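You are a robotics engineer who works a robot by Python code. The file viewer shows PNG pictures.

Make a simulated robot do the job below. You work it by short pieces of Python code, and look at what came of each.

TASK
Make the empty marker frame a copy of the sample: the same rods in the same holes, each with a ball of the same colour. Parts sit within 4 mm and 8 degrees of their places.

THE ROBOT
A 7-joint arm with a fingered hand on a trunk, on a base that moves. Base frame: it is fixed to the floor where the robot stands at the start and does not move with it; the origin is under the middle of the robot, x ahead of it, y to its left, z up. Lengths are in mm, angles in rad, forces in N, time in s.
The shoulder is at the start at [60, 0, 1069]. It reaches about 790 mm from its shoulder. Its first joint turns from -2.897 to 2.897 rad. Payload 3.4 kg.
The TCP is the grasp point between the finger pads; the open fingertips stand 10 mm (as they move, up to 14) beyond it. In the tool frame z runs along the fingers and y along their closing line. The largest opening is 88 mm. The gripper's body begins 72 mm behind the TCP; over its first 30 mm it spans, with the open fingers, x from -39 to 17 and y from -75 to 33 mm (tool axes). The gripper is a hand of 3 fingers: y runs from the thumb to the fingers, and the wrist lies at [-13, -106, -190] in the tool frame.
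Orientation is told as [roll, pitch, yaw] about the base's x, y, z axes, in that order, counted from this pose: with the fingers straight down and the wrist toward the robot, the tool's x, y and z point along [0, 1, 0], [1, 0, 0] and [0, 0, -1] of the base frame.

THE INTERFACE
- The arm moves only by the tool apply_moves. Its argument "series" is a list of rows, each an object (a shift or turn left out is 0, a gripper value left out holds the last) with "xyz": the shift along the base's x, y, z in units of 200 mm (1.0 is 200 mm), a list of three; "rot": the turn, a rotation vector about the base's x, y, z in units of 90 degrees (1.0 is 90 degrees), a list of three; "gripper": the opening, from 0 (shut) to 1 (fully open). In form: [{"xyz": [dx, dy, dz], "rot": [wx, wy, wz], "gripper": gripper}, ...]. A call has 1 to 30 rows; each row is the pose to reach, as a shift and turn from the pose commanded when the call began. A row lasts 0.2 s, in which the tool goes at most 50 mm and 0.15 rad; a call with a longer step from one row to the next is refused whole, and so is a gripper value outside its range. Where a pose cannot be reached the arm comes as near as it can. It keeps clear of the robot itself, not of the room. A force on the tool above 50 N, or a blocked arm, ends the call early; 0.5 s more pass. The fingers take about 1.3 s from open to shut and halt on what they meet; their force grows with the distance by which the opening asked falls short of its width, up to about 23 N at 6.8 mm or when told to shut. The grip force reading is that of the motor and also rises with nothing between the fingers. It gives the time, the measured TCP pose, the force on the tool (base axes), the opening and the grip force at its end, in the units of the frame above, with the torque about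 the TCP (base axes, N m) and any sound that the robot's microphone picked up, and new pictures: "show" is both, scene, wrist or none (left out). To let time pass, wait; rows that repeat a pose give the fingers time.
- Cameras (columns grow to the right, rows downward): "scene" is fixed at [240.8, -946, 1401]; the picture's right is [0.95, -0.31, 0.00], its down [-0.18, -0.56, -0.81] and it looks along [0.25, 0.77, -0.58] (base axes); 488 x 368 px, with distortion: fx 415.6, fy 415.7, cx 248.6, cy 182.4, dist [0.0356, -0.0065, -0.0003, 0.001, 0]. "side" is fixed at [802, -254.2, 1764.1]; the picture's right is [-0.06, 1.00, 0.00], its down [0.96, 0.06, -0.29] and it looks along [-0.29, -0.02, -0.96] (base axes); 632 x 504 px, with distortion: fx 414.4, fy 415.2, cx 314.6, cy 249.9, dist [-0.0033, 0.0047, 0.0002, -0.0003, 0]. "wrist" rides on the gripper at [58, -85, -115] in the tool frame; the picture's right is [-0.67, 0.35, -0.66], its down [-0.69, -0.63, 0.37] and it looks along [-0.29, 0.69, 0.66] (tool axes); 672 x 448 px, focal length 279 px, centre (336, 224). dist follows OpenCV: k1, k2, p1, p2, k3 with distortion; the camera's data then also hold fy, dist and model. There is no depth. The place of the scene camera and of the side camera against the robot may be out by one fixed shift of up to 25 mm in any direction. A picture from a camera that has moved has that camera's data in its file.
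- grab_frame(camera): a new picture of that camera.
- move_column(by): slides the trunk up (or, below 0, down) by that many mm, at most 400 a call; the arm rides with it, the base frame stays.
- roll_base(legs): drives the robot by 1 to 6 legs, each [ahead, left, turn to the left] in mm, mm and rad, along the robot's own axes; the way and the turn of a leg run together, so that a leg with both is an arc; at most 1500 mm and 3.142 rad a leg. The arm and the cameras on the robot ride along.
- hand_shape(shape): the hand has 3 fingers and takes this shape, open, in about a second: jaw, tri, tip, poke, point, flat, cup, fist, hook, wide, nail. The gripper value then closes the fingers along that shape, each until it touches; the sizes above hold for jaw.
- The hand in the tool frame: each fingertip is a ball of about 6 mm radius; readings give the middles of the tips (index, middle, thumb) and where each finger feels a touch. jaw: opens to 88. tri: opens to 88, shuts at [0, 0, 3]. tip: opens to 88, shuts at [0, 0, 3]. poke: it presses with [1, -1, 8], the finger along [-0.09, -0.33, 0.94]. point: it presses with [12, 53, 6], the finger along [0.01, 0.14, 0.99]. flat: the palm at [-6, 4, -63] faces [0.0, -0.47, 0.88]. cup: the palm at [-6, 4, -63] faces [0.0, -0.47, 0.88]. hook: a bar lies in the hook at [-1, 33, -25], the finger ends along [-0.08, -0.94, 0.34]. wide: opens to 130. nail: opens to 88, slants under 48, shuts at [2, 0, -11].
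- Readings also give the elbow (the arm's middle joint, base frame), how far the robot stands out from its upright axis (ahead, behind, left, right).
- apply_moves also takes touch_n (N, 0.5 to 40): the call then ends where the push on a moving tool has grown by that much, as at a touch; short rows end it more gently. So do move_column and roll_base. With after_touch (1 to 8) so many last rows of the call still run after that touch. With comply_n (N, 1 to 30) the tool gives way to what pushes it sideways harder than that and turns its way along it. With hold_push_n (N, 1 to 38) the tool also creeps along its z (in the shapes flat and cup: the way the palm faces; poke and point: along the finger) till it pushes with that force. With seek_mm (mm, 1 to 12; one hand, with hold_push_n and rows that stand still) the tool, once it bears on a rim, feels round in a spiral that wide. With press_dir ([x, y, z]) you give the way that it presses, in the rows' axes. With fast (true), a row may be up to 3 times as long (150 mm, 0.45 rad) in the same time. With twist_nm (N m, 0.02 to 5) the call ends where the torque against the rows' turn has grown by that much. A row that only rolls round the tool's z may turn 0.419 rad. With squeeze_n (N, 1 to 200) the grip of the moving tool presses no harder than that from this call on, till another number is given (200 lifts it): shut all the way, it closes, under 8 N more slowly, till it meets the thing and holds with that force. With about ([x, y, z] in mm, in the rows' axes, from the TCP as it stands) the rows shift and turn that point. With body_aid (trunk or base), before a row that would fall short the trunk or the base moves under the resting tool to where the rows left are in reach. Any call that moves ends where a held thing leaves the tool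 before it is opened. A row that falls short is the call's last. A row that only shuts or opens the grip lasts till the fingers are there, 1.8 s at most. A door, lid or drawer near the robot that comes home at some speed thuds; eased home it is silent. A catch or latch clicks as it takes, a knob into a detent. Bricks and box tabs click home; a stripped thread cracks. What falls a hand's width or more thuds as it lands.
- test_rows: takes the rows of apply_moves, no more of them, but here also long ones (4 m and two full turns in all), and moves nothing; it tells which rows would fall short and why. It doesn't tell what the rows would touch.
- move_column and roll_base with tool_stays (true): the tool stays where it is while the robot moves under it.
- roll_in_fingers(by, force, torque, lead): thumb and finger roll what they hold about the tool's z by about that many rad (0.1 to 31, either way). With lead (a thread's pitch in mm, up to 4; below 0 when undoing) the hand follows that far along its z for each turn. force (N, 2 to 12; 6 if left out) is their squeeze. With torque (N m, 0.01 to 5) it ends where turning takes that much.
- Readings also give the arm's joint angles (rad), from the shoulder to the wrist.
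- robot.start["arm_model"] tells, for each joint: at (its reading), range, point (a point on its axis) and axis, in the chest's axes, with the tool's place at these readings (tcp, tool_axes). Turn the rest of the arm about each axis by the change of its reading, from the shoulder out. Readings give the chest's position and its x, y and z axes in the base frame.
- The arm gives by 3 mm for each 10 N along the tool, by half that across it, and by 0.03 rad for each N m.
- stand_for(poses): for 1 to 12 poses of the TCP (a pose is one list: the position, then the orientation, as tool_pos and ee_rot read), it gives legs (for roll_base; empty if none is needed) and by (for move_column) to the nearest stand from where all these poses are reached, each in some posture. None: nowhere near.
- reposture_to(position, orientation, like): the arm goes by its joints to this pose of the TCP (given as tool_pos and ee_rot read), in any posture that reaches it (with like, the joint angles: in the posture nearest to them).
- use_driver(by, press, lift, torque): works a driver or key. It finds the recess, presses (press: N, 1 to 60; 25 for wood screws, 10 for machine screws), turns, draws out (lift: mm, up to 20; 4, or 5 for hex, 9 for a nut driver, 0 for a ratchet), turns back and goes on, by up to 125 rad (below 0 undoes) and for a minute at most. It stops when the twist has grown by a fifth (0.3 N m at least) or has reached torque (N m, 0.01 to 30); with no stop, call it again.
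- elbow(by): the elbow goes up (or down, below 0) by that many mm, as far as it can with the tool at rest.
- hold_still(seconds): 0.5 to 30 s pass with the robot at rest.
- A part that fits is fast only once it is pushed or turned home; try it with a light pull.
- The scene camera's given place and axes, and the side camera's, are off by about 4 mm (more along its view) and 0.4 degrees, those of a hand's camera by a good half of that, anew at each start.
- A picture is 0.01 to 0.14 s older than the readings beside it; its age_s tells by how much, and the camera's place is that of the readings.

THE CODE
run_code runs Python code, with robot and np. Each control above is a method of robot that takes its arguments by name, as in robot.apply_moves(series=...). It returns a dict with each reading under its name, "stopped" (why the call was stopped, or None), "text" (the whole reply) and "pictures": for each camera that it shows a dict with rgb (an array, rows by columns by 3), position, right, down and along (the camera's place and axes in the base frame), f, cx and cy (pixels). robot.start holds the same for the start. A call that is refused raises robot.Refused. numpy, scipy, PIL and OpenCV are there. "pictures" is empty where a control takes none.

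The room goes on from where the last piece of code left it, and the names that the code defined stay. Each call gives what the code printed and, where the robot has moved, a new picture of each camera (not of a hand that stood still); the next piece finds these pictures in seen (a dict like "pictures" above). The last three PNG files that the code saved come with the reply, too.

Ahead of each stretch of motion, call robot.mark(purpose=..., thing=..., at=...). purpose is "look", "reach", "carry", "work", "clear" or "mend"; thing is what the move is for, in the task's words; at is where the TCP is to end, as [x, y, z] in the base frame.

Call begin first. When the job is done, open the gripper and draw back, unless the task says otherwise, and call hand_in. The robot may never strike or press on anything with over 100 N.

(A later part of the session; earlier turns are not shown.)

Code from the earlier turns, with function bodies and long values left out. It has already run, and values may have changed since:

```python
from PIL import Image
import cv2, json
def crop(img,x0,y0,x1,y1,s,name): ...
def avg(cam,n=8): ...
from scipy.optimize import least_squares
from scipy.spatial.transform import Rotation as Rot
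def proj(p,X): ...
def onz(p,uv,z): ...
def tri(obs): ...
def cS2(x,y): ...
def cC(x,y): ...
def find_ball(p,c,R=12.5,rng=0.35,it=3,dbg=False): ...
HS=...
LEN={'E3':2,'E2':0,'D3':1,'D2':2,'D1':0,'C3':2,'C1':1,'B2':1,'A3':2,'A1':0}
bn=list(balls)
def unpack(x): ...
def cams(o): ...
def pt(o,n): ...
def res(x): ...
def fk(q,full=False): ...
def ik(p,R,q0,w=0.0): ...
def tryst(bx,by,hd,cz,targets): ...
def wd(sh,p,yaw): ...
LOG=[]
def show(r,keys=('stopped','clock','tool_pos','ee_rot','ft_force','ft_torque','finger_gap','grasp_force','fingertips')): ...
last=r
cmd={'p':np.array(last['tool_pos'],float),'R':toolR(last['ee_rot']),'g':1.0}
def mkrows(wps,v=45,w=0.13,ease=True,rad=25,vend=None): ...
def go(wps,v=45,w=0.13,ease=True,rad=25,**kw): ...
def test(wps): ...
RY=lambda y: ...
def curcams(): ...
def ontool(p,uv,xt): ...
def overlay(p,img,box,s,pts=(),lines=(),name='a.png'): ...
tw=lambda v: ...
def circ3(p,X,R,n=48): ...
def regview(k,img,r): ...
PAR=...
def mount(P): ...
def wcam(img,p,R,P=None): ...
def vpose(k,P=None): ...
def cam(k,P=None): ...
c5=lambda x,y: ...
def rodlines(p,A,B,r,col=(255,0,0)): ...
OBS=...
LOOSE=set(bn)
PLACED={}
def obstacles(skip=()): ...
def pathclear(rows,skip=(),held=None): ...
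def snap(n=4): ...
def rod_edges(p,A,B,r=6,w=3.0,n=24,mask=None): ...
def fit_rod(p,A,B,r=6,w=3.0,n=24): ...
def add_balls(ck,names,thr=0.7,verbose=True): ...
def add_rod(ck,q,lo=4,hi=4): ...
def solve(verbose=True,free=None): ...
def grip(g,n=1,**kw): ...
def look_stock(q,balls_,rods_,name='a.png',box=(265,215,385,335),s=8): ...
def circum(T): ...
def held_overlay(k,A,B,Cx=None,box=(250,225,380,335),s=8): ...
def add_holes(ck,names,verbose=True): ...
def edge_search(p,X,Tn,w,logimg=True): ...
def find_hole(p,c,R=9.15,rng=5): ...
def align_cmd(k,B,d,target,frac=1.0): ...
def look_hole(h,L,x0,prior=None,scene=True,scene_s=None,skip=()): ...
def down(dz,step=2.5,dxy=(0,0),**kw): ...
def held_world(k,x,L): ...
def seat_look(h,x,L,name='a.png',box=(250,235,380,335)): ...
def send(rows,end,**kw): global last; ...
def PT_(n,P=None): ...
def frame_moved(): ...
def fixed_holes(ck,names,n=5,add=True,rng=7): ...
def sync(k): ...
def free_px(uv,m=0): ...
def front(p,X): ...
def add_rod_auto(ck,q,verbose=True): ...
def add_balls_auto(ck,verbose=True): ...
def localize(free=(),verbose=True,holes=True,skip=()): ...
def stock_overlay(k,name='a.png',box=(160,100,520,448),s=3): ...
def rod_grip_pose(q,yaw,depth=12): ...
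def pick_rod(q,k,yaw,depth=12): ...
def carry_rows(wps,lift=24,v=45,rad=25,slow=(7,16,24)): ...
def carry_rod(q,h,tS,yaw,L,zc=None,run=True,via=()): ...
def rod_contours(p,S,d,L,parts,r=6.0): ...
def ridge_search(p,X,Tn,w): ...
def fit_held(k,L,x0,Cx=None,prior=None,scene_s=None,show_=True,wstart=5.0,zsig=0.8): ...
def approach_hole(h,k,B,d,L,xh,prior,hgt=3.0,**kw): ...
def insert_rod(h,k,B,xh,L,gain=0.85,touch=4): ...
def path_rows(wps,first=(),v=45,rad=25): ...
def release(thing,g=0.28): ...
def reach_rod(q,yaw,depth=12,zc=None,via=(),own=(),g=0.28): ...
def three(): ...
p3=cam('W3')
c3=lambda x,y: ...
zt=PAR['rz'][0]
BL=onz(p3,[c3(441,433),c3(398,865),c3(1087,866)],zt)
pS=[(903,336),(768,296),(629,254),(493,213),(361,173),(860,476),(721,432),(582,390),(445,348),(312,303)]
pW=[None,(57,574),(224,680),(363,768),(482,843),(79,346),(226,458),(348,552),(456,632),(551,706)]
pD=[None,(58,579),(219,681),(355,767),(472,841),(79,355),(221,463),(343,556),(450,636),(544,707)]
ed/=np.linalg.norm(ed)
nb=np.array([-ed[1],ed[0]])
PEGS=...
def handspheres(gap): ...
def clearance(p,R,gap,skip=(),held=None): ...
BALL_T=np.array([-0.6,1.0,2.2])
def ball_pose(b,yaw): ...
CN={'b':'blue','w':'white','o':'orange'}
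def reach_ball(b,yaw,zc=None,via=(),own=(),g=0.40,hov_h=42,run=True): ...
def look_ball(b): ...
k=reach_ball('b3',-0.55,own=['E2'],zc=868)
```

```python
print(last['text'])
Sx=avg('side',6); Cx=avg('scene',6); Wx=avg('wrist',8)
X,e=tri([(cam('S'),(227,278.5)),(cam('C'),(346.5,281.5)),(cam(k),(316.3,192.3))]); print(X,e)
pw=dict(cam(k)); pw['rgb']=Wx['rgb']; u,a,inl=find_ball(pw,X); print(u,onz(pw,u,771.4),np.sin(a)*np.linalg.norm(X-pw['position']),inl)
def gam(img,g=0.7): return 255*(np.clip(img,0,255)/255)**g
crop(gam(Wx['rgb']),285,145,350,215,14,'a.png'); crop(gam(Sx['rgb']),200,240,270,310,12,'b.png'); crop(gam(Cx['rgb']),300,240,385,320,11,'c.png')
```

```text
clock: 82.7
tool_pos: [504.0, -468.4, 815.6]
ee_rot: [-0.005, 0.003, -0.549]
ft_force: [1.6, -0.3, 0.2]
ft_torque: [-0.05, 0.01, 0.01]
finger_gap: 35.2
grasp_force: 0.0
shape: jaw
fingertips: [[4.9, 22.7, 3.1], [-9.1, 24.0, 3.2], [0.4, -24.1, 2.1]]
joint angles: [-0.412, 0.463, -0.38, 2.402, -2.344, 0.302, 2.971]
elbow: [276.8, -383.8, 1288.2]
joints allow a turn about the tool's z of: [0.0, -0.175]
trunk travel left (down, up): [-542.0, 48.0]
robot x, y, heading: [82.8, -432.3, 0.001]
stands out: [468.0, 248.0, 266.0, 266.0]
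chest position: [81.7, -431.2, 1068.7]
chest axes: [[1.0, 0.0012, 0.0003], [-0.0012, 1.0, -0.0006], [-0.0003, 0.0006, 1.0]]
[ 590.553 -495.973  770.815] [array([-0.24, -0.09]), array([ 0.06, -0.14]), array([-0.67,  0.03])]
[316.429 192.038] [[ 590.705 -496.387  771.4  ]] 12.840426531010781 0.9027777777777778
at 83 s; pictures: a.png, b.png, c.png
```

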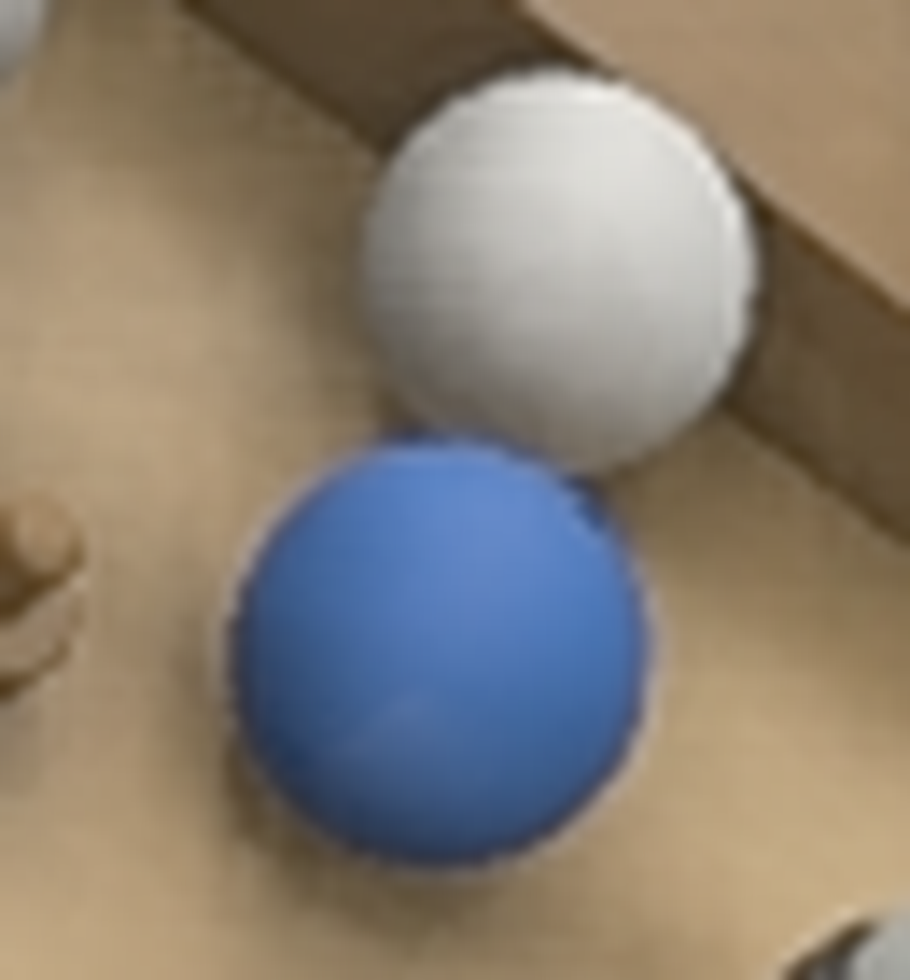

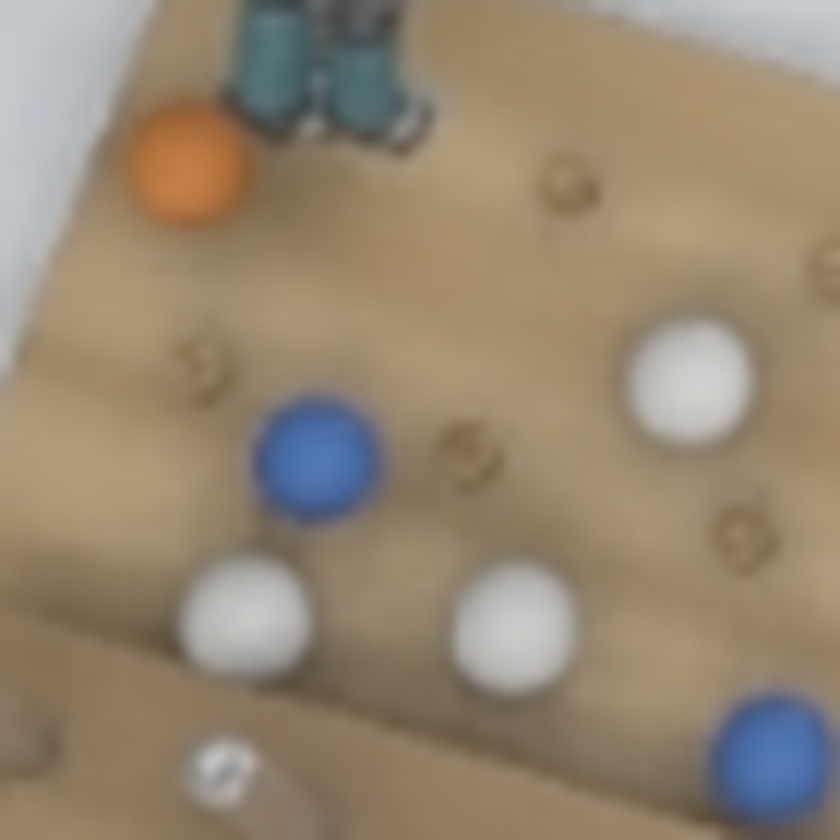

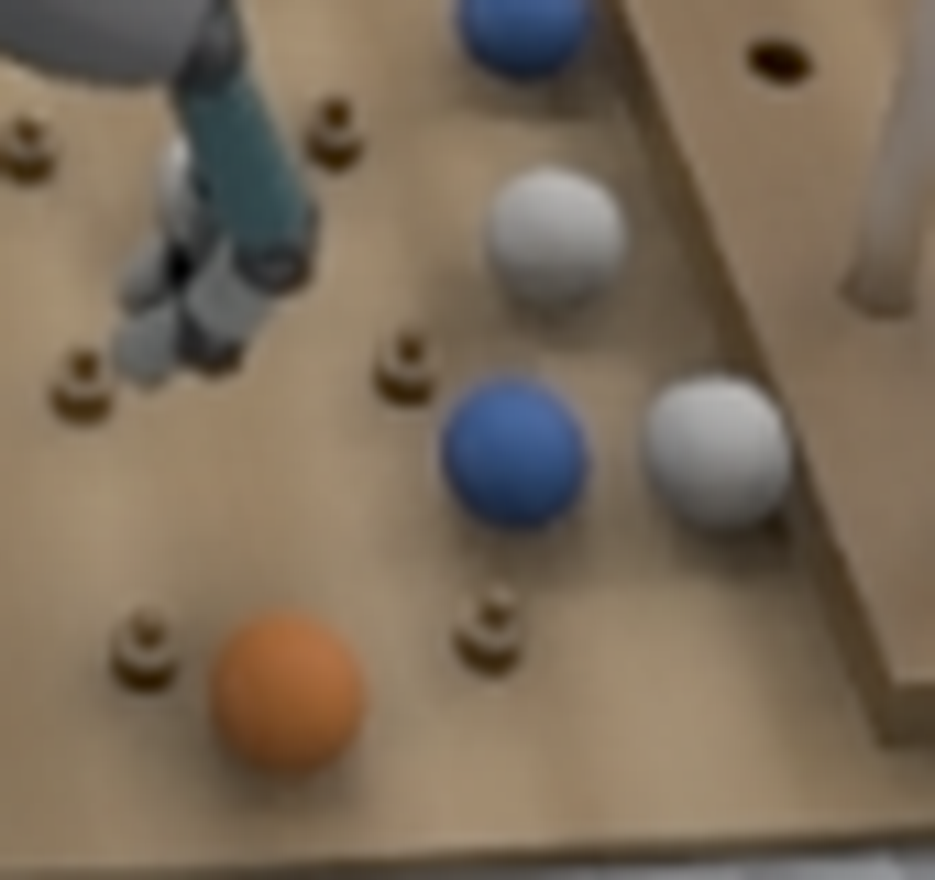

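```python
def ball_moved(b,xy):
    OBS[:]=[ob for ob in OBS if ob[1]!=b]; i=bn.index(b); PAR['b']=PAR['b'].copy(); PAR['b'][2*i:2*i+2]=xy
ball_moved('b3',[590.7,-496.4]); OBS+=[(k,'b3',u,0.25),('S','b3',np.array([200+317/12,240+459/12]),0.4),('C','b3',np.array([300+514/11,240+453/11]),0.4)]
solve(False,free=['b']); print(PT_('b3'))
def scan(b,ys=np.arange(-1.4,1.81,0.2),gap=35):
    s=[]
    for y in ys:
        p,R=ball_pose(b,y); c=clearance(p,R,gap,[b])[0]; s.append('%.2f:%.0f%s'%(y,c[0],c[1][:2]))
    print(b,' '.join(s))
scan('b3'); scan('w2'); scan('o1')
def qnow(): return np.array(last['joint angles'])
def follow(poses,q=None,n=12):
    q=qnow() if q is None else q; ca=np.array(last['chest axes']).T; cp=np.array(last['chest position']); p0,Rr=cmd['p'],cmd['R']
    for p,R in poses:
        m=9
        for t in np.linspace(0,1,n+1)[1:]:
            Rt_=Rot.from_rotvec(t*Rot.from_matrix(R@Rr.T).as_rotvec()).as_matrix()@Rr
            q,e=ik(ca.T@(p0+(np.array(p)-p0)*t-cp),ca.T@Rt_,q); m=min(m,abs(q[5]))
        print(np.round(p),np.round(q,2),'err',round(e,3),'min|q6|',round(m,2)); p0,Rr=np.array(p),R
    return q
for l in LOG[-8:]: print(l['tool_pos'],l['joint angles'],l['clock'])
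for b,y in (('b3',-0.9),('w2',-0.35),('o1',-0.45)):
    p,R=ball_pose(b,y); follow([(p+[0,0,45],R),(p,R),(p+[0,0,80],R),(PT_('hA1')+[0,0,80],RY(-0.2))]); test([(p+[0,0,45],R,None),(p,R,None),(p+[0,0,80],R,None),(PT_('hA1')+[0,0,80],RY(-0.2),None)])
```

```text
rms 0.421
[ 590.664 -496.363  771.427]
b3 -1.40:-4p8 -1.20:-2p8 -1.00:-1w4 -0.80:-6w4 -0.60:-10w4 -0.40:-11w4 -0.20:-11w4 -0.00:-13w4 0.20:-10w4 0.40:-4w4 0.60:1w4 0.80:-0p9 1.00:-1p9 1.20:-0p9 1.40:-3p8 1.60:-3p8 1.80:-1p8
w2 -1.40:8p8 -1.20:7p2 -1.00:4p2 -0.80:2p2 -0.60:3p2 -0.40:6p2 -0.20:4p7 -0.00:1p7 0.20:-1p7 0.40:0p7 0.60:-2p7 0.80:-2p7 1.00:1p7 1.20:4p7 1.40:8p7 1.60:10p2 1.80:6p2
o1 -1.40:-0p0 -1.20:3p0 -1.00:6p0 -0.80:10p0 -0.60:14p0 -0.40:12p5 -0.20:13p5 -0.00:10p0 0.20:7p0 0.40:3p0 0.60:-0p0 0.80:-3p0 1.00:-5p0 1.20:-3p0 1.40:-0p0 1.60:3p0 1.80:6p0
[684.1, -429.7, 839.4] [-0.461, 0.895, -0.435, 1.487, -0.45, 0.503, 1.401] 67.8
[682.2, -429.3, 809.2] [-0.473, 0.97, -0.449, 1.478, -0.449, 0.452, 1.447] 69.7
[682.1, -429.6, 808.7] [-0.473, 0.97, -0.449, 1.478, -0.449, 0.449, 1.447] 71.1
[378.1, -221.8, 838.2] [-1.714, 0.449, -0.672, 2.389, -0.85, 0.496, 2.272] 75.4
[380.0, -222.5, 826.4] [-1.775, 0.553, -0.686, 2.374, -0.885, 0.489, 2.388] 76.6
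[379.6, -221.7, 806.3] [-1.766, 0.656, -0.665, 2.349, -0.88, 0.428, 2.44] 78.7
[379.8, -221.9, 805.9] [-1.766, 0.658, -0.665, 2.349, -0.881, 0.424, 2.442] 80.0
[504.0, -468.4, 815.6] [-0.412, 0.463, -0.38, 2.402, -2.344, 0.302, 2.971] 82.7
[ 591. -495.  819.] [-0.33  0.67 -0.34  1.96 -1.11  0.36  2.03] err 0.0 min|q6| 0.1
[ 591. -495.  774.] [-0.41  0.84 -0.42  1.92 -1.2   0.26  2.22] err 0.0 min|q6| 0.26
[ 591. -495.  854.] [-0.28  0.56 -0.29  1.98 -1.03  0.43  1.88] err 0.0 min|q6| 0.28
[364.   7. 857.] [-1.16  0.79  0.21  1.52 -0.96  1.05  2.11] err 0.0 min|q6| 0.45
every row is in reach
fingertips at the last pose, as now bent (base frame): [[388.0, 8.0, 853.0], [385.0, -6.0, 853.0], [341.0, 13.0, 854.0]]
[ 569. -421.  819.] [-0.43  0.56 -0.34  2.17 -2.34  0.19  2.85] err 0.0 min|q6| 0.19
[ 569. -421.  774.] [-0.27  0.7  -0.17  2.12 -2.46  0.32  2.95] err 0.0 min|q6| 0.2
[ 569. -421.  854.] [-0.68  0.5  -0.61  2.19 -2.19  0.06  2.73] err 0.0 min|q6| 0.06
[364.   7. 857.] [-1.55  0.81 -0.32  1.52 -0.55  0.89  1.89] err 0.0 min|q6| 0.03
every row is in reach
fingertips at the last pose, as now bent (base frame): [[388.0, 8.0, 853.0], [385.0, -6.0, 853.0], [341.0, 13.0, 854.0]]
[ 583. -259.  819.] [-0.66  0.71 -0.14  1.84 -1.13  0.5   2.01] err 0.0 min|q6| 0.25
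[ 583. -259.  774.] [-0.71  0.85 -0.19  1.8  -1.21  0.44  2.16] err 0.0 min|q6| 0.44
[ 583. -259.  854.] [-0.63  0.6  -0.09  1.86 -1.05  0.56  1.89] err 0.0 min|q6| 0.45
[364.   7. 857.] [-1.18  0.79  0.18  1.52 -0.94  1.04  2.1 ] err 0.0 min|q6| 0.59
every row is in reach
fingertips at the last pose, as now bent (base frame): [[388.0, 8.0, 853.0], [385.0, -6.0, 853.0], [341.0, 13.0, 854.0]]
at 83 s; pictures: scene, wrist, side
```

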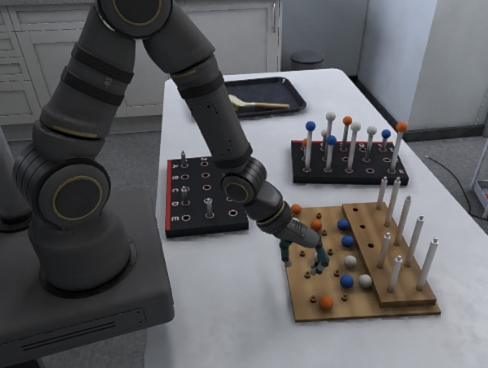

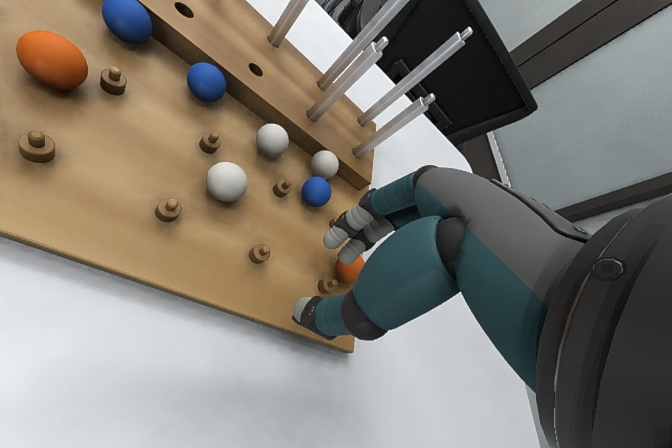

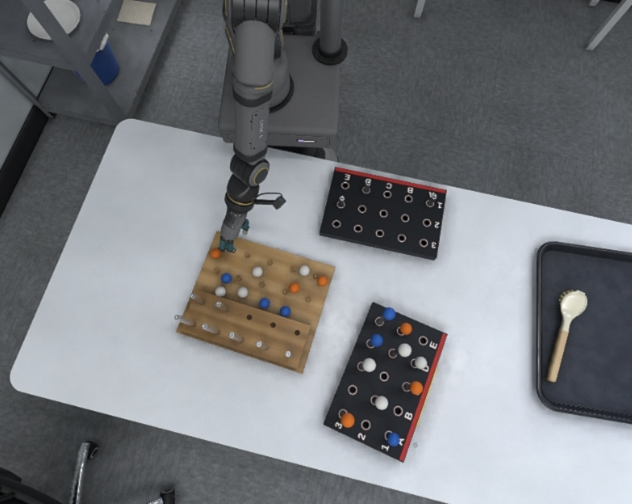

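```python
scan('w2',np.arange(-1.6,-0.25,0.1),33)
for y in (-1.3,-0.35):
    p,R=ball_pose('w2',y); follow([(p+[0,0,45],R),(p,R),(p+[0,0,90],R),(PT_('hD1')+[0,0,90],RY(-0.5))]); test([(p+[0,0,45],R,None),(p,R,None),(p+[0,0,90],R,None),(PT_('hD1')+[0,0,90],RY(-0.5),None)])
```

```text
w2 -1.60:10p8 -1.50:9p8 -1.40:9p8 -1.30:9p8 -1.20:8p2 -1.10:6p2 -1.00:4p2 -0.90:4p2 -0.80:3p2 -0.70:3p2 -0.60:4p2 -0.50:5p2 -0.40:7p2 -0.30:6p7
[ 570. -421.  819.] [-0.41  0.72 -0.17  1.82 -0.8   0.8   2.21] err 0.0 min|q6| 0.27
[ 570. -421.  774.] [-0.43  0.86 -0.18  1.78 -0.82  0.73  2.29] err 0.0 min|q6| 0.73
[ 570. -421.  864.] [-0.4   0.59 -0.15  1.84 -0.76  0.88  2.13] err 0.0 min|q6| 0.74
[ 336. -158.  867.] [-1.04  0.39  0.25  2.19 -0.92  0.98  2.47] err 0.0 min|q6| 0.84
every row is in reach
fingertips at the last pose, as now bent (base frame): [[359.0, -164.0, 863.0], [352.0, -177.0, 863.0], [315.0, -146.0, 864.0]]
[ 569. -421.  819.] [-0.43  0.56 -0.34  2.17 -2.34  0.19  2.85] err 0.0 min|q6| 0.19
[ 569. -421.  774.] [-0.27  0.7  -0.17  2.12 -2.46  0.32  2.95] err 0.0 min|q6| 0.2
[ 569. -421.  864.] [-0.78  0.5  -0.72  2.19 -2.17  0.01  2.74] err 0.0 min|q6| 0.01
[ 336. -158.  867.] [-1.91  0.47 -0.68  2.19 -0.5   0.78  2.16] err 0.0 min|q6| 0.01
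every row is in reach
fingertips at the last pose, as now bent (base frame): [[359.0, -164.0, 863.0], [352.0, -177.0, 863.0], [315.0, -146.0, 864.0]]
at 83 s; pictures: scene, wrist, side
```

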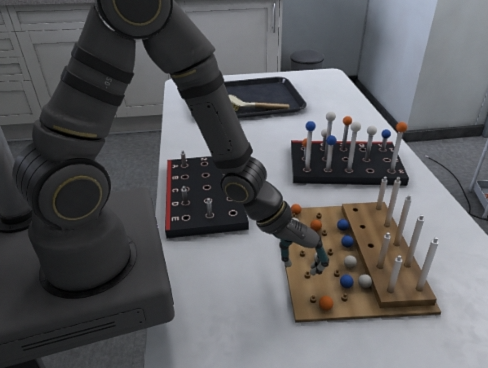

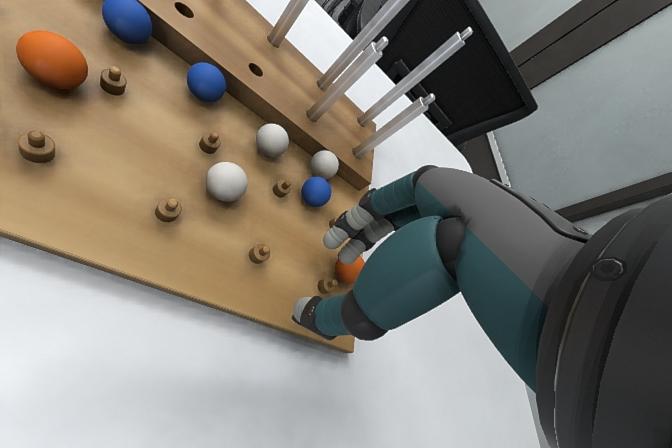

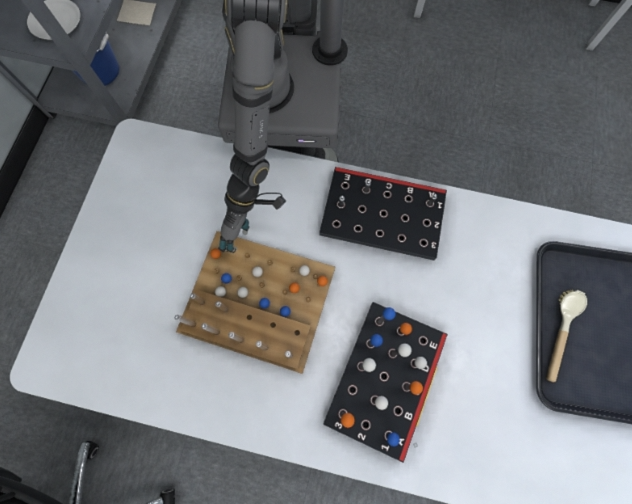

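```python
sync(k); pg,Rg=ball_pose('w2',-1.25)
rows,end=mkrows([((cmd['p']+pg+[0,0,42])/2+[0,0,18],RY(-0.9),None),(pg+[0,0,42],Rg,0.39)],v=25,w=0.1,rad=40)
print(len(rows),pathclear(rows))
robot.mark(purpose='reach',thing='white ball',at=[float(v) for v in pg])
r=send(rows,end); show(r,None); k=look_ball('w2')
```

```text
9 [(28.6, 'w2'), (38.8, 'p2'), (40.8, 'w3'), (40.9, 'p3')]
clock: 85.4 | tool_pos: [569.9, -421.8, 815.8] | ee_rot: [-0.002, -0.003, -1.248] | ft_force: [0.0, 0.0, -0.2] | ft_torque: [0.01, 0.02, 0.05] | finger_gap: 35.2 | grasp_force: 0.0 | shape: jaw | fingertips: [[4.9, 22.7, 3.1], [-9.1, 24.0, 3.2], [0.4, -24.1, 2.1]] | joint angles: [-0.478, 0.733, -0.243, 1.831, -0.768, 0.738, 2.166] | elbow: [321.1, -346.3, 1241.6] | joints allow a turn about the tool's z of: [2.094, -0.698] | trunk travel left (down, up): [-542.0, 48.0] | robot x, y, heading: [82.8, -432.3, 0.001] | stands out: [532.0, 248.0, 266.0, 266.0] | chest position: [81.9, -431.0, 1069.1] | chest axes: [[1.0, 0.0012, 0.0001], [-0.0012, 1.0, -0.0008], [-0.0001, 0.0008, 1.0]]
w3 [ 0.4 -0.5] | o2 [ 0.1 -0.5] | b2 [ 0.3 -0.2] | w4 [ 0.4 -0.6] | b1 [ 0.2 -0.2] | n4 [ 1.1  1.1 -0.1] [22, 22] True | n5 [ 0.2  0.2 -0.2] [23, 24] True | f5 [-0.5 -0.4 -0.1] [9, 24] False | f3 [ 0.1 -0.  -0.1] [23, 22] True | f4 [-0.4 -0.4 -0.1] [21, 24] True | rms 0.444
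W32 off [ 0.15  0.18 -0.07] [-0.003  0.002 -0.001] d [ 0.031  0.059 -0.338]
target [ 0.119 -0.1  ] 12.849090457658878 0.8888888888888888
ball in tool [-0.674  1.036 44.137]
at 85 s; pictures: scene, wrist, side, b.png
```

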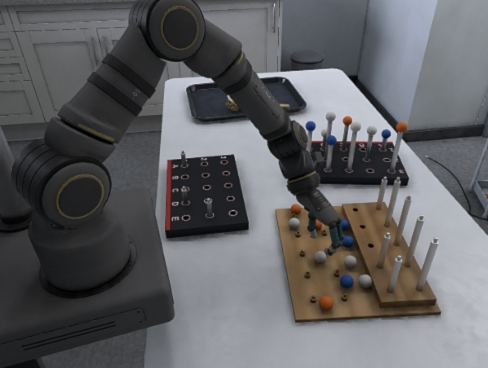

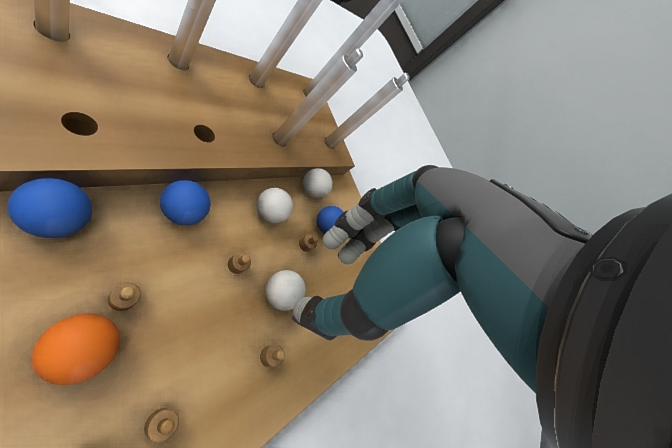

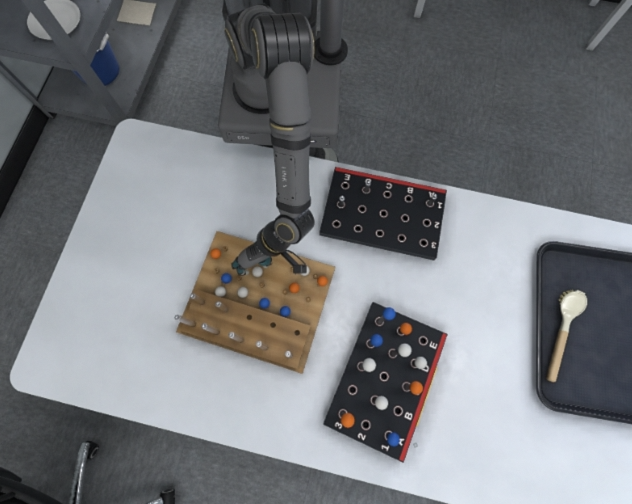

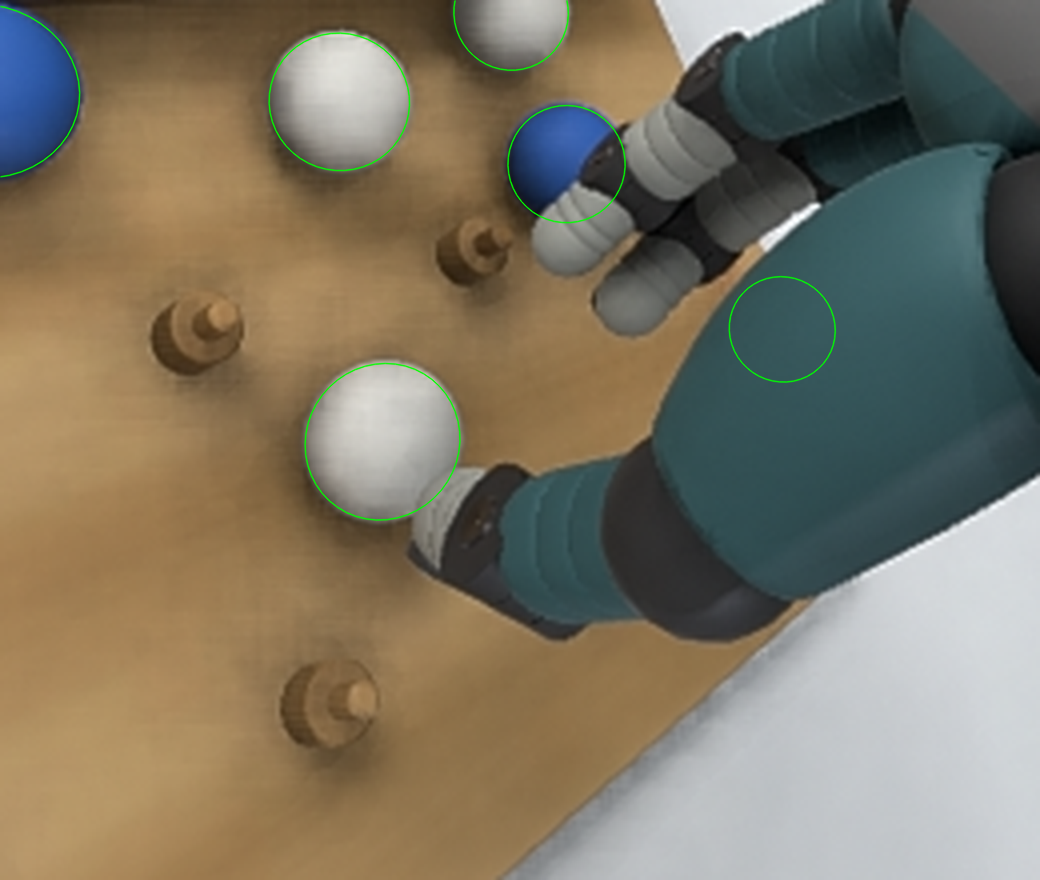

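```python
def fit_ball_held(k,t0,img=None,name='a.png',rsig=0.15):
    """ball centre in the tool frame from its visible outline (wrist camera)"""
    p4,R4=vpose(k); pw=cam(k); t=np.array(t0,float); th=np.linspace(0,2*np.pi,90,endpoint=False)
    def cont(t):
        X=p4+R4@t; d=X-pw['position']; D=np.linalg.norm(d); d/=D; a=np.arcsin((12.5+BEDGE*D/279)/D)
        e1=np.cross(d,pw['down']); e1/=np.linalg.norm(e1); e2=np.cross(d,e1)
        u=np.cos(th)[:,None]*e1+np.sin(th)[:,None]*e2
        return pw['position']+D*(np.cos(a)*d+np.sin(a)*u),np.cross(d,u)
    for it in range(5):
        X,Tn=cont(t); e,nr,stg=edge_search(pw,X,Tn,max(4/(1+it),1.3))
        uv=proj(pw,X); vis=np.array([cv2.pointPolygonTest(THUMB,(float(a),float(b)),True)<-1 for a,b in uv])
        w=np.sqrt(np.minimum(stg/14,1))*vis
        f=least_squares(lambda t:np.r_[w*((proj(pw,cont(t)[0])-e)*nr).sum(1)/0.35,(t-t0)/[1.0,1.0,1.0]],t,loss='cauchy',f_scale=1.2); t=f.x
    uv=proj(pw,p4+R4@t)[0]; box=(int(uv[0])-45,int(uv[1])-40,int(uv[0])+45,int(uv[1])+45)
    overlay(pw,pw['rgb'],box,8,[],[(circ3(pw,p4+R4@t,12.5),(255,0,0))],name); im=np.array(Image.open(name))
    for q,ww in zip((e-box[:2])*8,w):
        if ww>0.5: cv2.circle(im,(int(q[0]),int(q[1])),1,(0,255,0),-1)
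    Image.fromarray(im).save(name); print('ball in hand',t,'n',int(((np.abs(f.fun[:90])<1.5)&(w>0.5)).sum())); return t
BEDGE=0.45
THUMB=np.array([(293,312),(296,294),(308,287),(325,284),(350,284),(356,262),(380,238),(420,218),(460,215),(460,340),(330,340)],np.float32)
def descend_ball(b,k,yaw):
    sync(k); pg,Rg=ball_pose(b,yaw); r=go([(pg,Rg,None)],v=18,w=0.05); show(r)
    k=localize(verbose=False,holes=False); p4,R4=vpose(k); t=R4.T@(PT_(b)-p4); print('ball in tool',t); return k,t
k,tb=descend_ball('w2',k,-1.25); fit_ball_held(k,tb,name='b.png')
if np.abs(tb-BALL_T).max()<1.6:
    r=grip(0.0,squeeze_n=5); show(r); print(r.get('touch')); LOOSE.discard('w2')
    k=localize(verbose=False,holes=False); t1=fit_ball_held(k,tb)
```

```text
stopped: None | clock: 87.0 | tool_pos: [569.1, -420.3, 773.5] | ee_rot: [0.002, 0.002, -1.248] | ft_force: [0.7, 0.8, -0.8] | ft_torque: [0.01, -0.01, 0.03] | finger_gap: 35.2 | grasp_force: 0.1 | fingertips: [[4.9, 22.7, 3.1], [-9.1, 24.0, 3.2], [0.4, -24.1, 2.1]]
rms 0.986
W33 off [-0.34  0.46 -0.86] [ 0.003  0.    -0.   ] d [ 0.648 -0.024 -0.773]
ball in tool [-0.426  1.544  1.332]
ball in hand [0.358 1.051 0.531] n 58
stopped: None | clock: 88.3 | tool_pos: [568.7, -420.6, 773.2] | ee_rot: [0.002, 0.002, -1.248] | ft_force: [0.1, 0.6, 0.4] | ft_torque: [0.01, -0.02, -0.01] | finger_gap: 20.5 | grasp_force: 3.9 | fingertips: [[5.1, 15.1, 3.0], [-8.9, 14.9, 3.0], [0.4, -18.1, 1.8]]
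[[4.3, 11.0, 2.4], [-7.1, 10.8, 2.0], [-0.8, -13.3, 3.0]]
rms 1.005
W34 off [-0.85  0.15 -1.12] [0.003 0.    0.   ] d [ 0.537 -0.032 -0.684]
ball in hand [ 0.17  -0.143  0.644] n 55
at 88 s; pictures: scene, wrist, side, b.png, a.png
```

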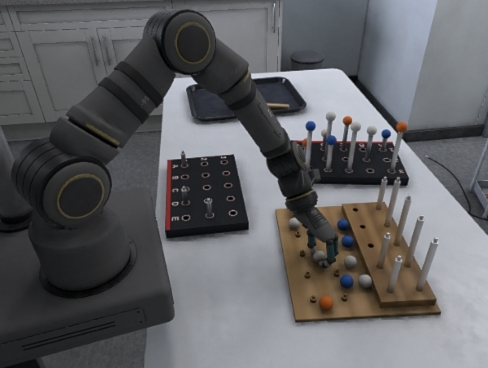

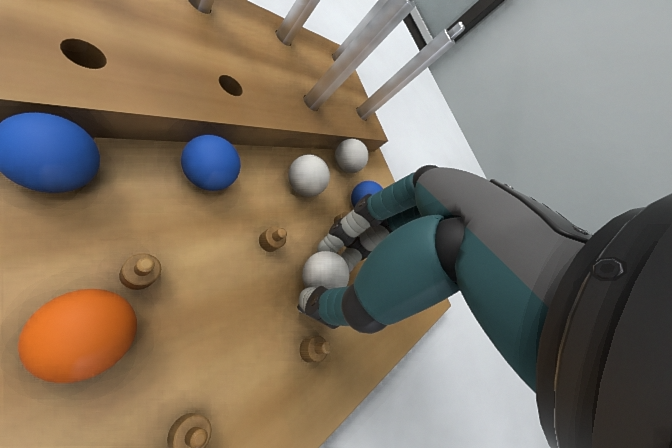

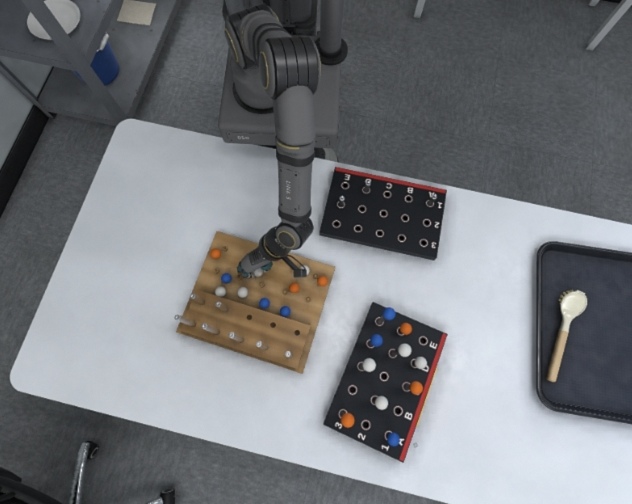

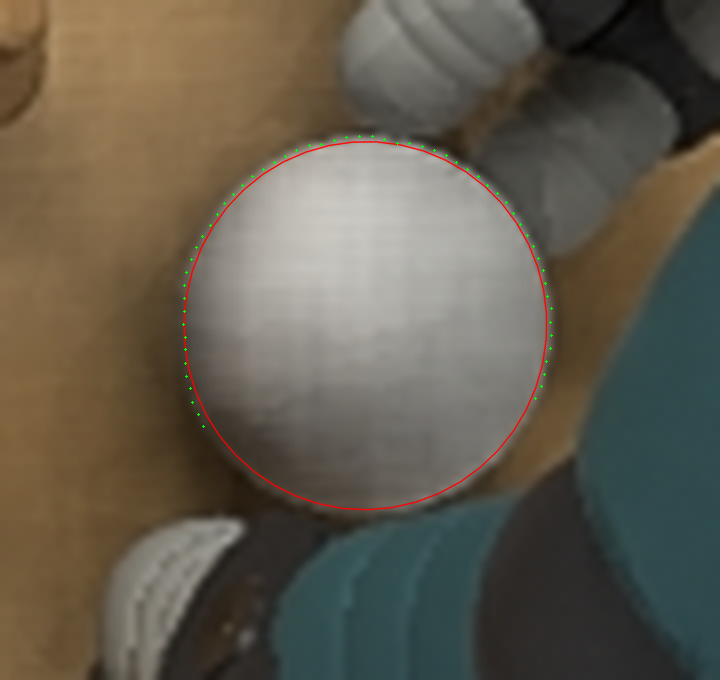

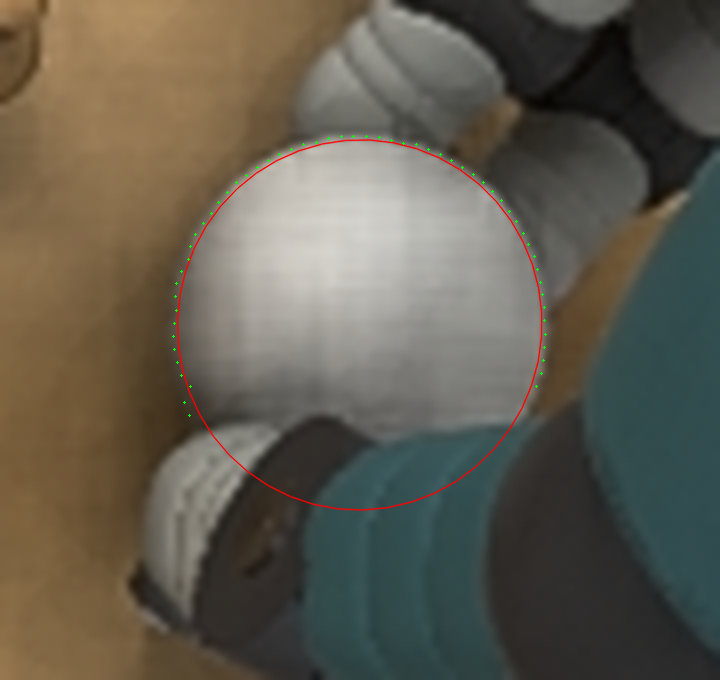

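```python
BEDGE=0.0; RB=12.88
src_fix=True
def fit_ball_held(k,t0,name='a.png',sig=(1.0,1.0,0.7),verbose=True):
    p4,R4=vpose(k); pw=cam(k); t0=np.array(t0,float); t=t0.copy(); th=np.linspace(0,2*np.pi,90,endpoint=False)
    def cont(t):
        X=p4+R4@t; d=X-pw['position']; D=np.linalg.norm(d); d/=D; a=np.arcsin(RB/D)
        e1=np.cross(d,pw['down']); e1/=np.linalg.norm(e1); e2=np.cross(d,e1)
        u=np.cos(th)[:,None]*e1+np.sin(th)[:,None]*e2
        return pw['position']+D*(np.cos(a)*d+np.sin(a)*u),np.cross(d,u)
    for it in range(5):
        X,Tn=cont(t); e,nr,stg=edge_search(pw,X,Tn,max(4/(1+it),1.3))
        uv=proj(pw,X); vis=np.array([cv2.pointPolygonTest(THUMB,(float(a),float(b)),True)<-1 for a,b in uv])
        w=np.sqrt(np.minimum(stg/14,1))*vis
        f=least_squares(lambda t:np.r_[w*((proj(pw,cont(t)[0])-e)*nr).sum(1)/0.5,(t-t0)/sig],t,loss='cauchy',f_scale=1.2); t=f.x
    if name:
        uv=proj(pw,p4+R4@t)[0]; box=(int(uv[0])-60,int(uv[1])-35,int(uv[0])+40,int(uv[1])+55)
        overlay(pw,pw['rgb'],box,7,[],[(circ3(pw,p4+R4@t,RB),(255,0,0))],name); im=np.array(Image.open(name))
        for q,ww in zip((e-box[:2])*7,w):
            if ww>0.5: cv2.circle(im,(int(q[0]),int(q[1])),1,(0,255,0),-1)
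        Image.fromarray(im).save(name)
    if verbose: print('ball in hand',t,'n',int(((np.abs(f.fun[:90])<1.0)&(w>0.5)).sum()))
    return t
fit_ball_held('W33',tb,None); t1=fit_ball_held(k,tb+[0,-1,0],None)
def pin_top(h): return PT_('h'+h)+[0,0,48+40*LEN[h]]
def carry_ball(b,h,t,yaw,zc=None,via=(),run=True,hov=28):
    Rh=RY(yaw); hv=pin_top(h)+[0,0,hov]-Rh@t
    zc=zc or hv[2]+22
    top=np.r_[cmd['p'][:2],min(zc,cmd['p'][2]+75)]; arr=np.r_[hv[:2],zc]
    rows,end=carry_rows([(top,None,None)]+[(np.array(a,float),None if y is None else RY(y),None) for a,y in via]+[(arr,Rh,None),(hv,None,None)],lift=16,slow=(5,16),rad=[35]+[60]*len(via)+[22])
    held=np.array([[*t,13.0]]); g=cmd['g']; cmd['g']=0.24
    pc=pathclear([dict(w,gripper=0.24) for w in rows],[b],held); pc2=pathclear([dict(rows[i],gripper=0.24) for i in range(len(rows))],[b,'block']+list(PEGS)+list(LOOSE),held); cmd['g']=g
    t_=robot.test_rows(series=rows)['text']; print(len(rows),pc,pc2,t_.split('\n')[0])
    if run and pc[0][0]>-0.5 and pc2[0][0]>6 and 'every row is in reach' in t_:
        robot.mark(purpose='carry',thing=CN[b[0]]+' ball to the rod in '+h,at=[float(v) for v in hv-[0,0,hov-4]])
        r=send(rows,end); show(r); print(r.get('touch')); return True
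    print('NOT RUN',t_); return False
def fit_pin(k,h,name='b.png',Cx=None):
    """xy of the rod's shoulder, rod taken as standing in its hole"""
    pw=cam(k); hh=PT_('h'+h); H=40+40*LEN[h]; x=np.zeros(4)
    def geo(x):
        S=hh+[x[0],x[1],H]; F=hh+[x[2],x[3],0]; d=(F-S)/np.linalg.norm(F-S); return S,d
    S,d=geo(x)
    views=[(pw,[('+',1.5,H-2,30),('-',1.5,H-2,30),('pin+',1.5,6.5,6),('pin-',1.5,6.5,6)],0.35,2.5,edge_search),(pw,[('rim',-1.1,1.1,16)],0.5,2.5,ridge_search)]
    for it in range(4):
        S,d=geo(x); M=[]
        for p,parts,sg,w,fn in views:
            X,Tn=rod_contours(p,S,d,H,parts); e,nr,stg=fn(p,X,Tn,max(w-it*0.5,1.3))
            vis=np.array([cv2.pointPolygonTest(HELD,(float(a),float(b)),True)<-1 for a,b in proj(p,X)]); M.append((e,nr,stg*vis))
        def rs(x):
            S,d=geo(x); r=[]
            for (p,parts,sg,w,fn),(e,nr,stg) in zip(views,M):
                X,_=rod_contours(p,S,d,H,parts); r.append(np.sqrt(np.minimum(stg/14,1))*((proj(p,X)-e)*nr).sum(1)/sg)
            return np.r_[np.concatenate(r),x[2:]/0.35,(x[:2]-x[2:])/(0.008*H)]
        f=least_squares(rs,x,loss='cauchy',f_scale=1.5); x=f.x
    S,d=geo(x); print('pin offset',x)
    if name:
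        uv=proj(pw,[hh,S]); box=(int(uv[:,0].min())-22,int(min(uv[:,1].min()-22,240)),int(max(uv[:,0].max()+30,355)),int(uv[:,1].max())+22); s=min(8,1000/(box[2]-box[0]))
        overlay(pw,pw['rgb'],box,s,[],rodlines(pw,hh+[x[2],x[3],0],S,6)+rodlines(pw,S,S-d*8,2.5,(0,255,255)),name); im=np.array(Image.open(name))
        for e,nr,stg in M:
            for q,sq in zip((e-box[:2])*s,stg):
                if sq>4: cv2.circle(im,(int(q[0]),int(q[1])),1,(0,255,0),-1)
        Image.fromarray(im).save(name)
    return S-d*8
HELD=np.array([(294,312),(297,292),(303,284),(300,270),(304,257),(314,248),(320,236),(345,210),(372,188),(415,163),(680,163),(680,455),(540,455),(462,305),(388,336),(365,342),(328,340)],np.float32)
def look_pin(h,t0,skip=()):
    k=snap(); add_holes(k,[q for q in HS if q not in PLACED and q not in skip],False); add_balls_auto(k,False); solve(False,free=['v'+k])
    t=fit_ball_held(k,t0,'b.png'); pin=fit_pin(k,h,'a.png'); p4,R4=vpose(k); print(k,'nholes',sum(ob[0]==k for ob in OBS),'ball - pin',p4+R4@t-pin,'off',p4-cmd['p'],Rot.from_matrix(R4@cmd['R'].T).as_rotvec()); return k,t,pin
if carry_ball('w2','D1',t1,-0.5): k,t2_,pin=look_pin('D1',t1)
```

```text
ball in hand [-0.149  1.754  1.49 ] n 58
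ball in hand [-0.233  0.358  1.393] n 57
13 [(12.3, 'p2'), (13.0, 'D1'), (14.7, 'p8'), (15.0, 'p7')] [(12.3, 'p2'), (13.0, 'D1'), (14.7, 'p8'), (15.0, 'p7')] every row is in reach
stopped: None | clock: 92.2 | tool_pos: [334.6, -156.5, 853.9] | ee_rot: [0.003, -0.002, -0.503] | ft_force: [-0.2, -0.1, -0.3] | ft_torque: [-0.01, -0.01, 0.0] | finger_gap: 20.0 | grasp_force: 5.3 | fingertips: [[5.1, 15.1, 3.0], [-8.9, 14.9, 2.6], [0.4, -18.1, 1.8]]
[[3.2, 10.8, 1.6], [-7.3, 9.7, 1.3], [-0.8, -13.2, 3.6]]
rms 0.546
ball in hand [ 0.165 -0.553  0.384] n 57
pin offset [ 0.315 -0.05   0.11   0.073]
W35 nholes 14 ball - pin [-2.527  2.068 27.888] off [-1.565  1.205 -1.121] [ 0.002 -0.004 -0.004]
at 92 s; pictures: scene, wrist, side, b.png, a.png
```

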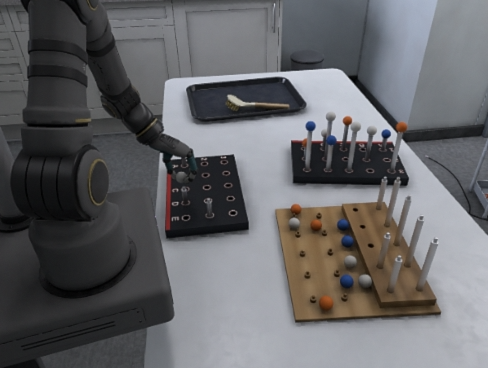

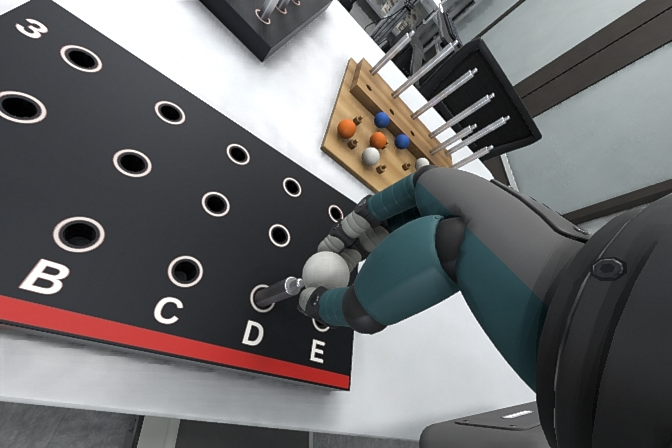

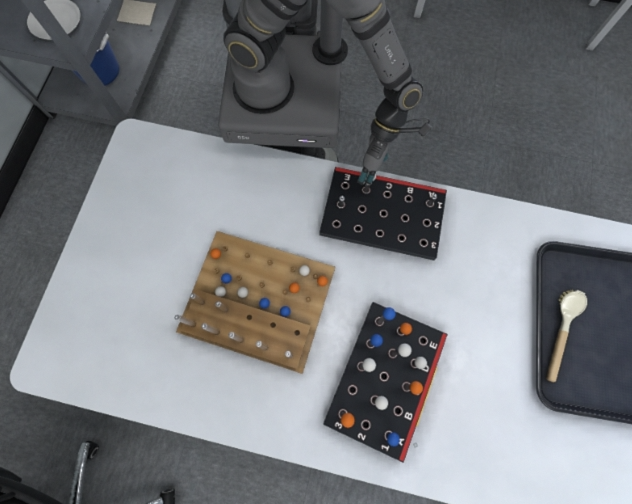

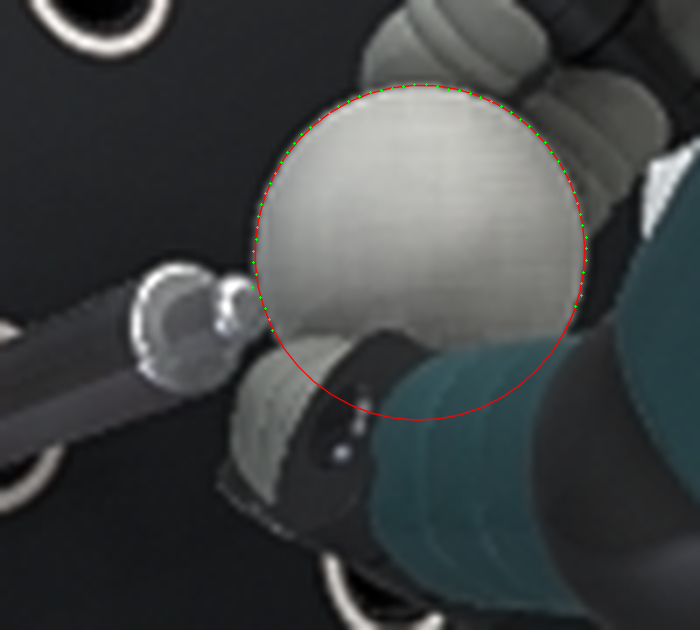

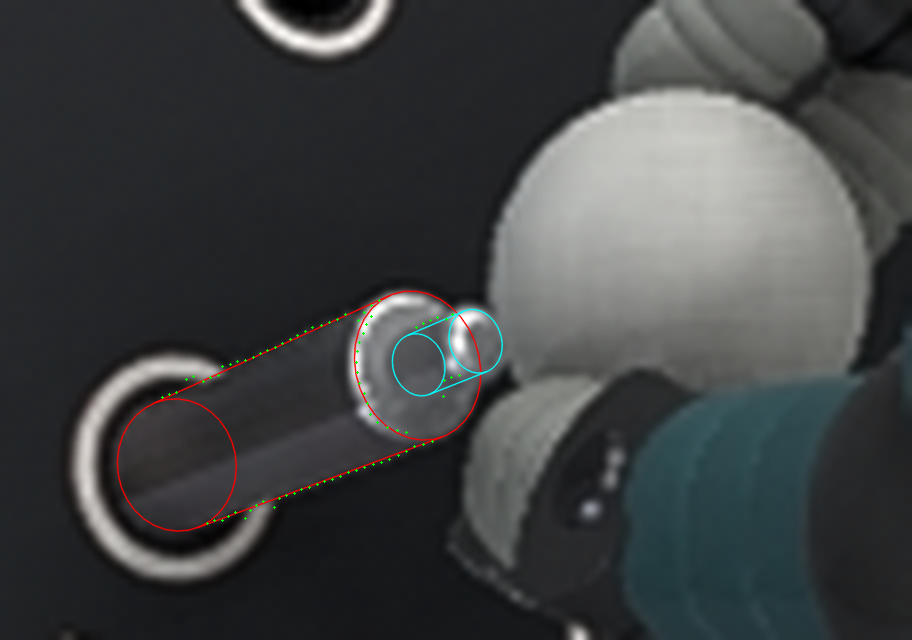

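```python
def fit_ball_held(k,t0,name='a.png',sig=(0.9,0.9,0.35),verbose=True,Cx=None):
    p4,R4=vpose(k); pw=cam(k); t0=np.array(t0,float); t=np.r_[t0,RB,RB]; th=np.linspace(0,2*np.pi,90,endpoint=False)
    cs=[pw]
    if Cx is not None: pc=dict(cam('C')); pc['rgb']=Cx['rgb']; cs.append(pc)
    def cont(t,i):
        p=cs[i]; X=p4+R4@t[:3]; d=X-p['position']; D=np.linalg.norm(d); d/=D; a=np.arcsin(t[3+i]/D)
        e1=np.cross(d,p['down']); e1/=np.linalg.norm(e1); e2=np.cross(d,e1)
        u=np.cos(th)[:,None]*e1+np.sin(th)[:,None]*e2
        return p['position']+D*(np.cos(a)*d+np.sin(a)*u),np.cross(d,u)
    for it in range(5):
        M=[]
        for i,p in enumerate(cs):
            X,Tn=cont(t,i); e,nr,stg=edge_search(p,X,Tn,max(4/(1+it),1.3) if i==0 else 1.3)
            vis=np.array([cv2.pointPolygonTest(THUMB,(float(a),float(b)),True)<-1 for a,b in proj(p,X)]) if i==0 else 0.35
            M.append((e,nr,np.sqrt(np.minimum(stg/14,1))*vis))
        f=least_squares(lambda t:np.r_[np.concatenate([w*((proj(cs[i],cont(t,i)[0])-e)*nr).sum(1)/0.4 for i,(e,nr,w) in enumerate(M)]),(t[:3]-t0)/sig,(t[3]-RB)/0.3,(t[4]-RB)/0.6],t,loss='cauchy',f_scale=1.2); t=f.x
    if name:
        ims=[]
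        for i,p in enumerate(cs):
            uv=proj(p,p4+R4@t[:3])[0]; box=(int(uv[0])-50,int(uv[1])-35,int(uv[0])+35,int(uv[1])+45) if i==0 else (int(uv[0])-15,int(uv[1])-12,int(uv[0])+15,int(uv[1])+28); s=7 if i==0 else 14
            overlay(p,p['rgb'] if i==0 else gam(p['rgb']),box,s,[],[(circ3(p,p4+R4@t[:3],RB),(255,0,0))],name); im=np.array(Image.open(name))
            for q,ww in zip((M[i][0]-box[:2])*s,M[i][2]):
                if ww>0.2: cv2.circle(im,(int(q[0]),int(q[1])),1,(0,255,0),-1)
            ims.append(im)
        Image.fromarray(np.hstack(ims)).save(name)
    if verbose: print('ball in hand',t)
    return t[:3]
fit_ball_held('W33',tb,None); fit_ball_held('W34',tb+[0,-1,0],None); fit_ball_held(k,t1,None)
Cx=avg('scene',6); t2_=fit_ball_held(k,t1,'b.png',Cx=Cx); p4,R4=vpose(k); print(p4+R4@t2_-pin)
```

```text
ball in hand [-0.07   1.649  1.348 12.859 12.88 ]
ball in hand [-0.218  0.342  1.371 12.874 12.88 ]
ball in hand [-0.373  0.142  1.385 13.043 12.88 ]
ball in hand [-0.317  0.1    1.295 13.018 13.369]
[-2.185  1.332 26.976]
at 92 s; pictures: b.png
```

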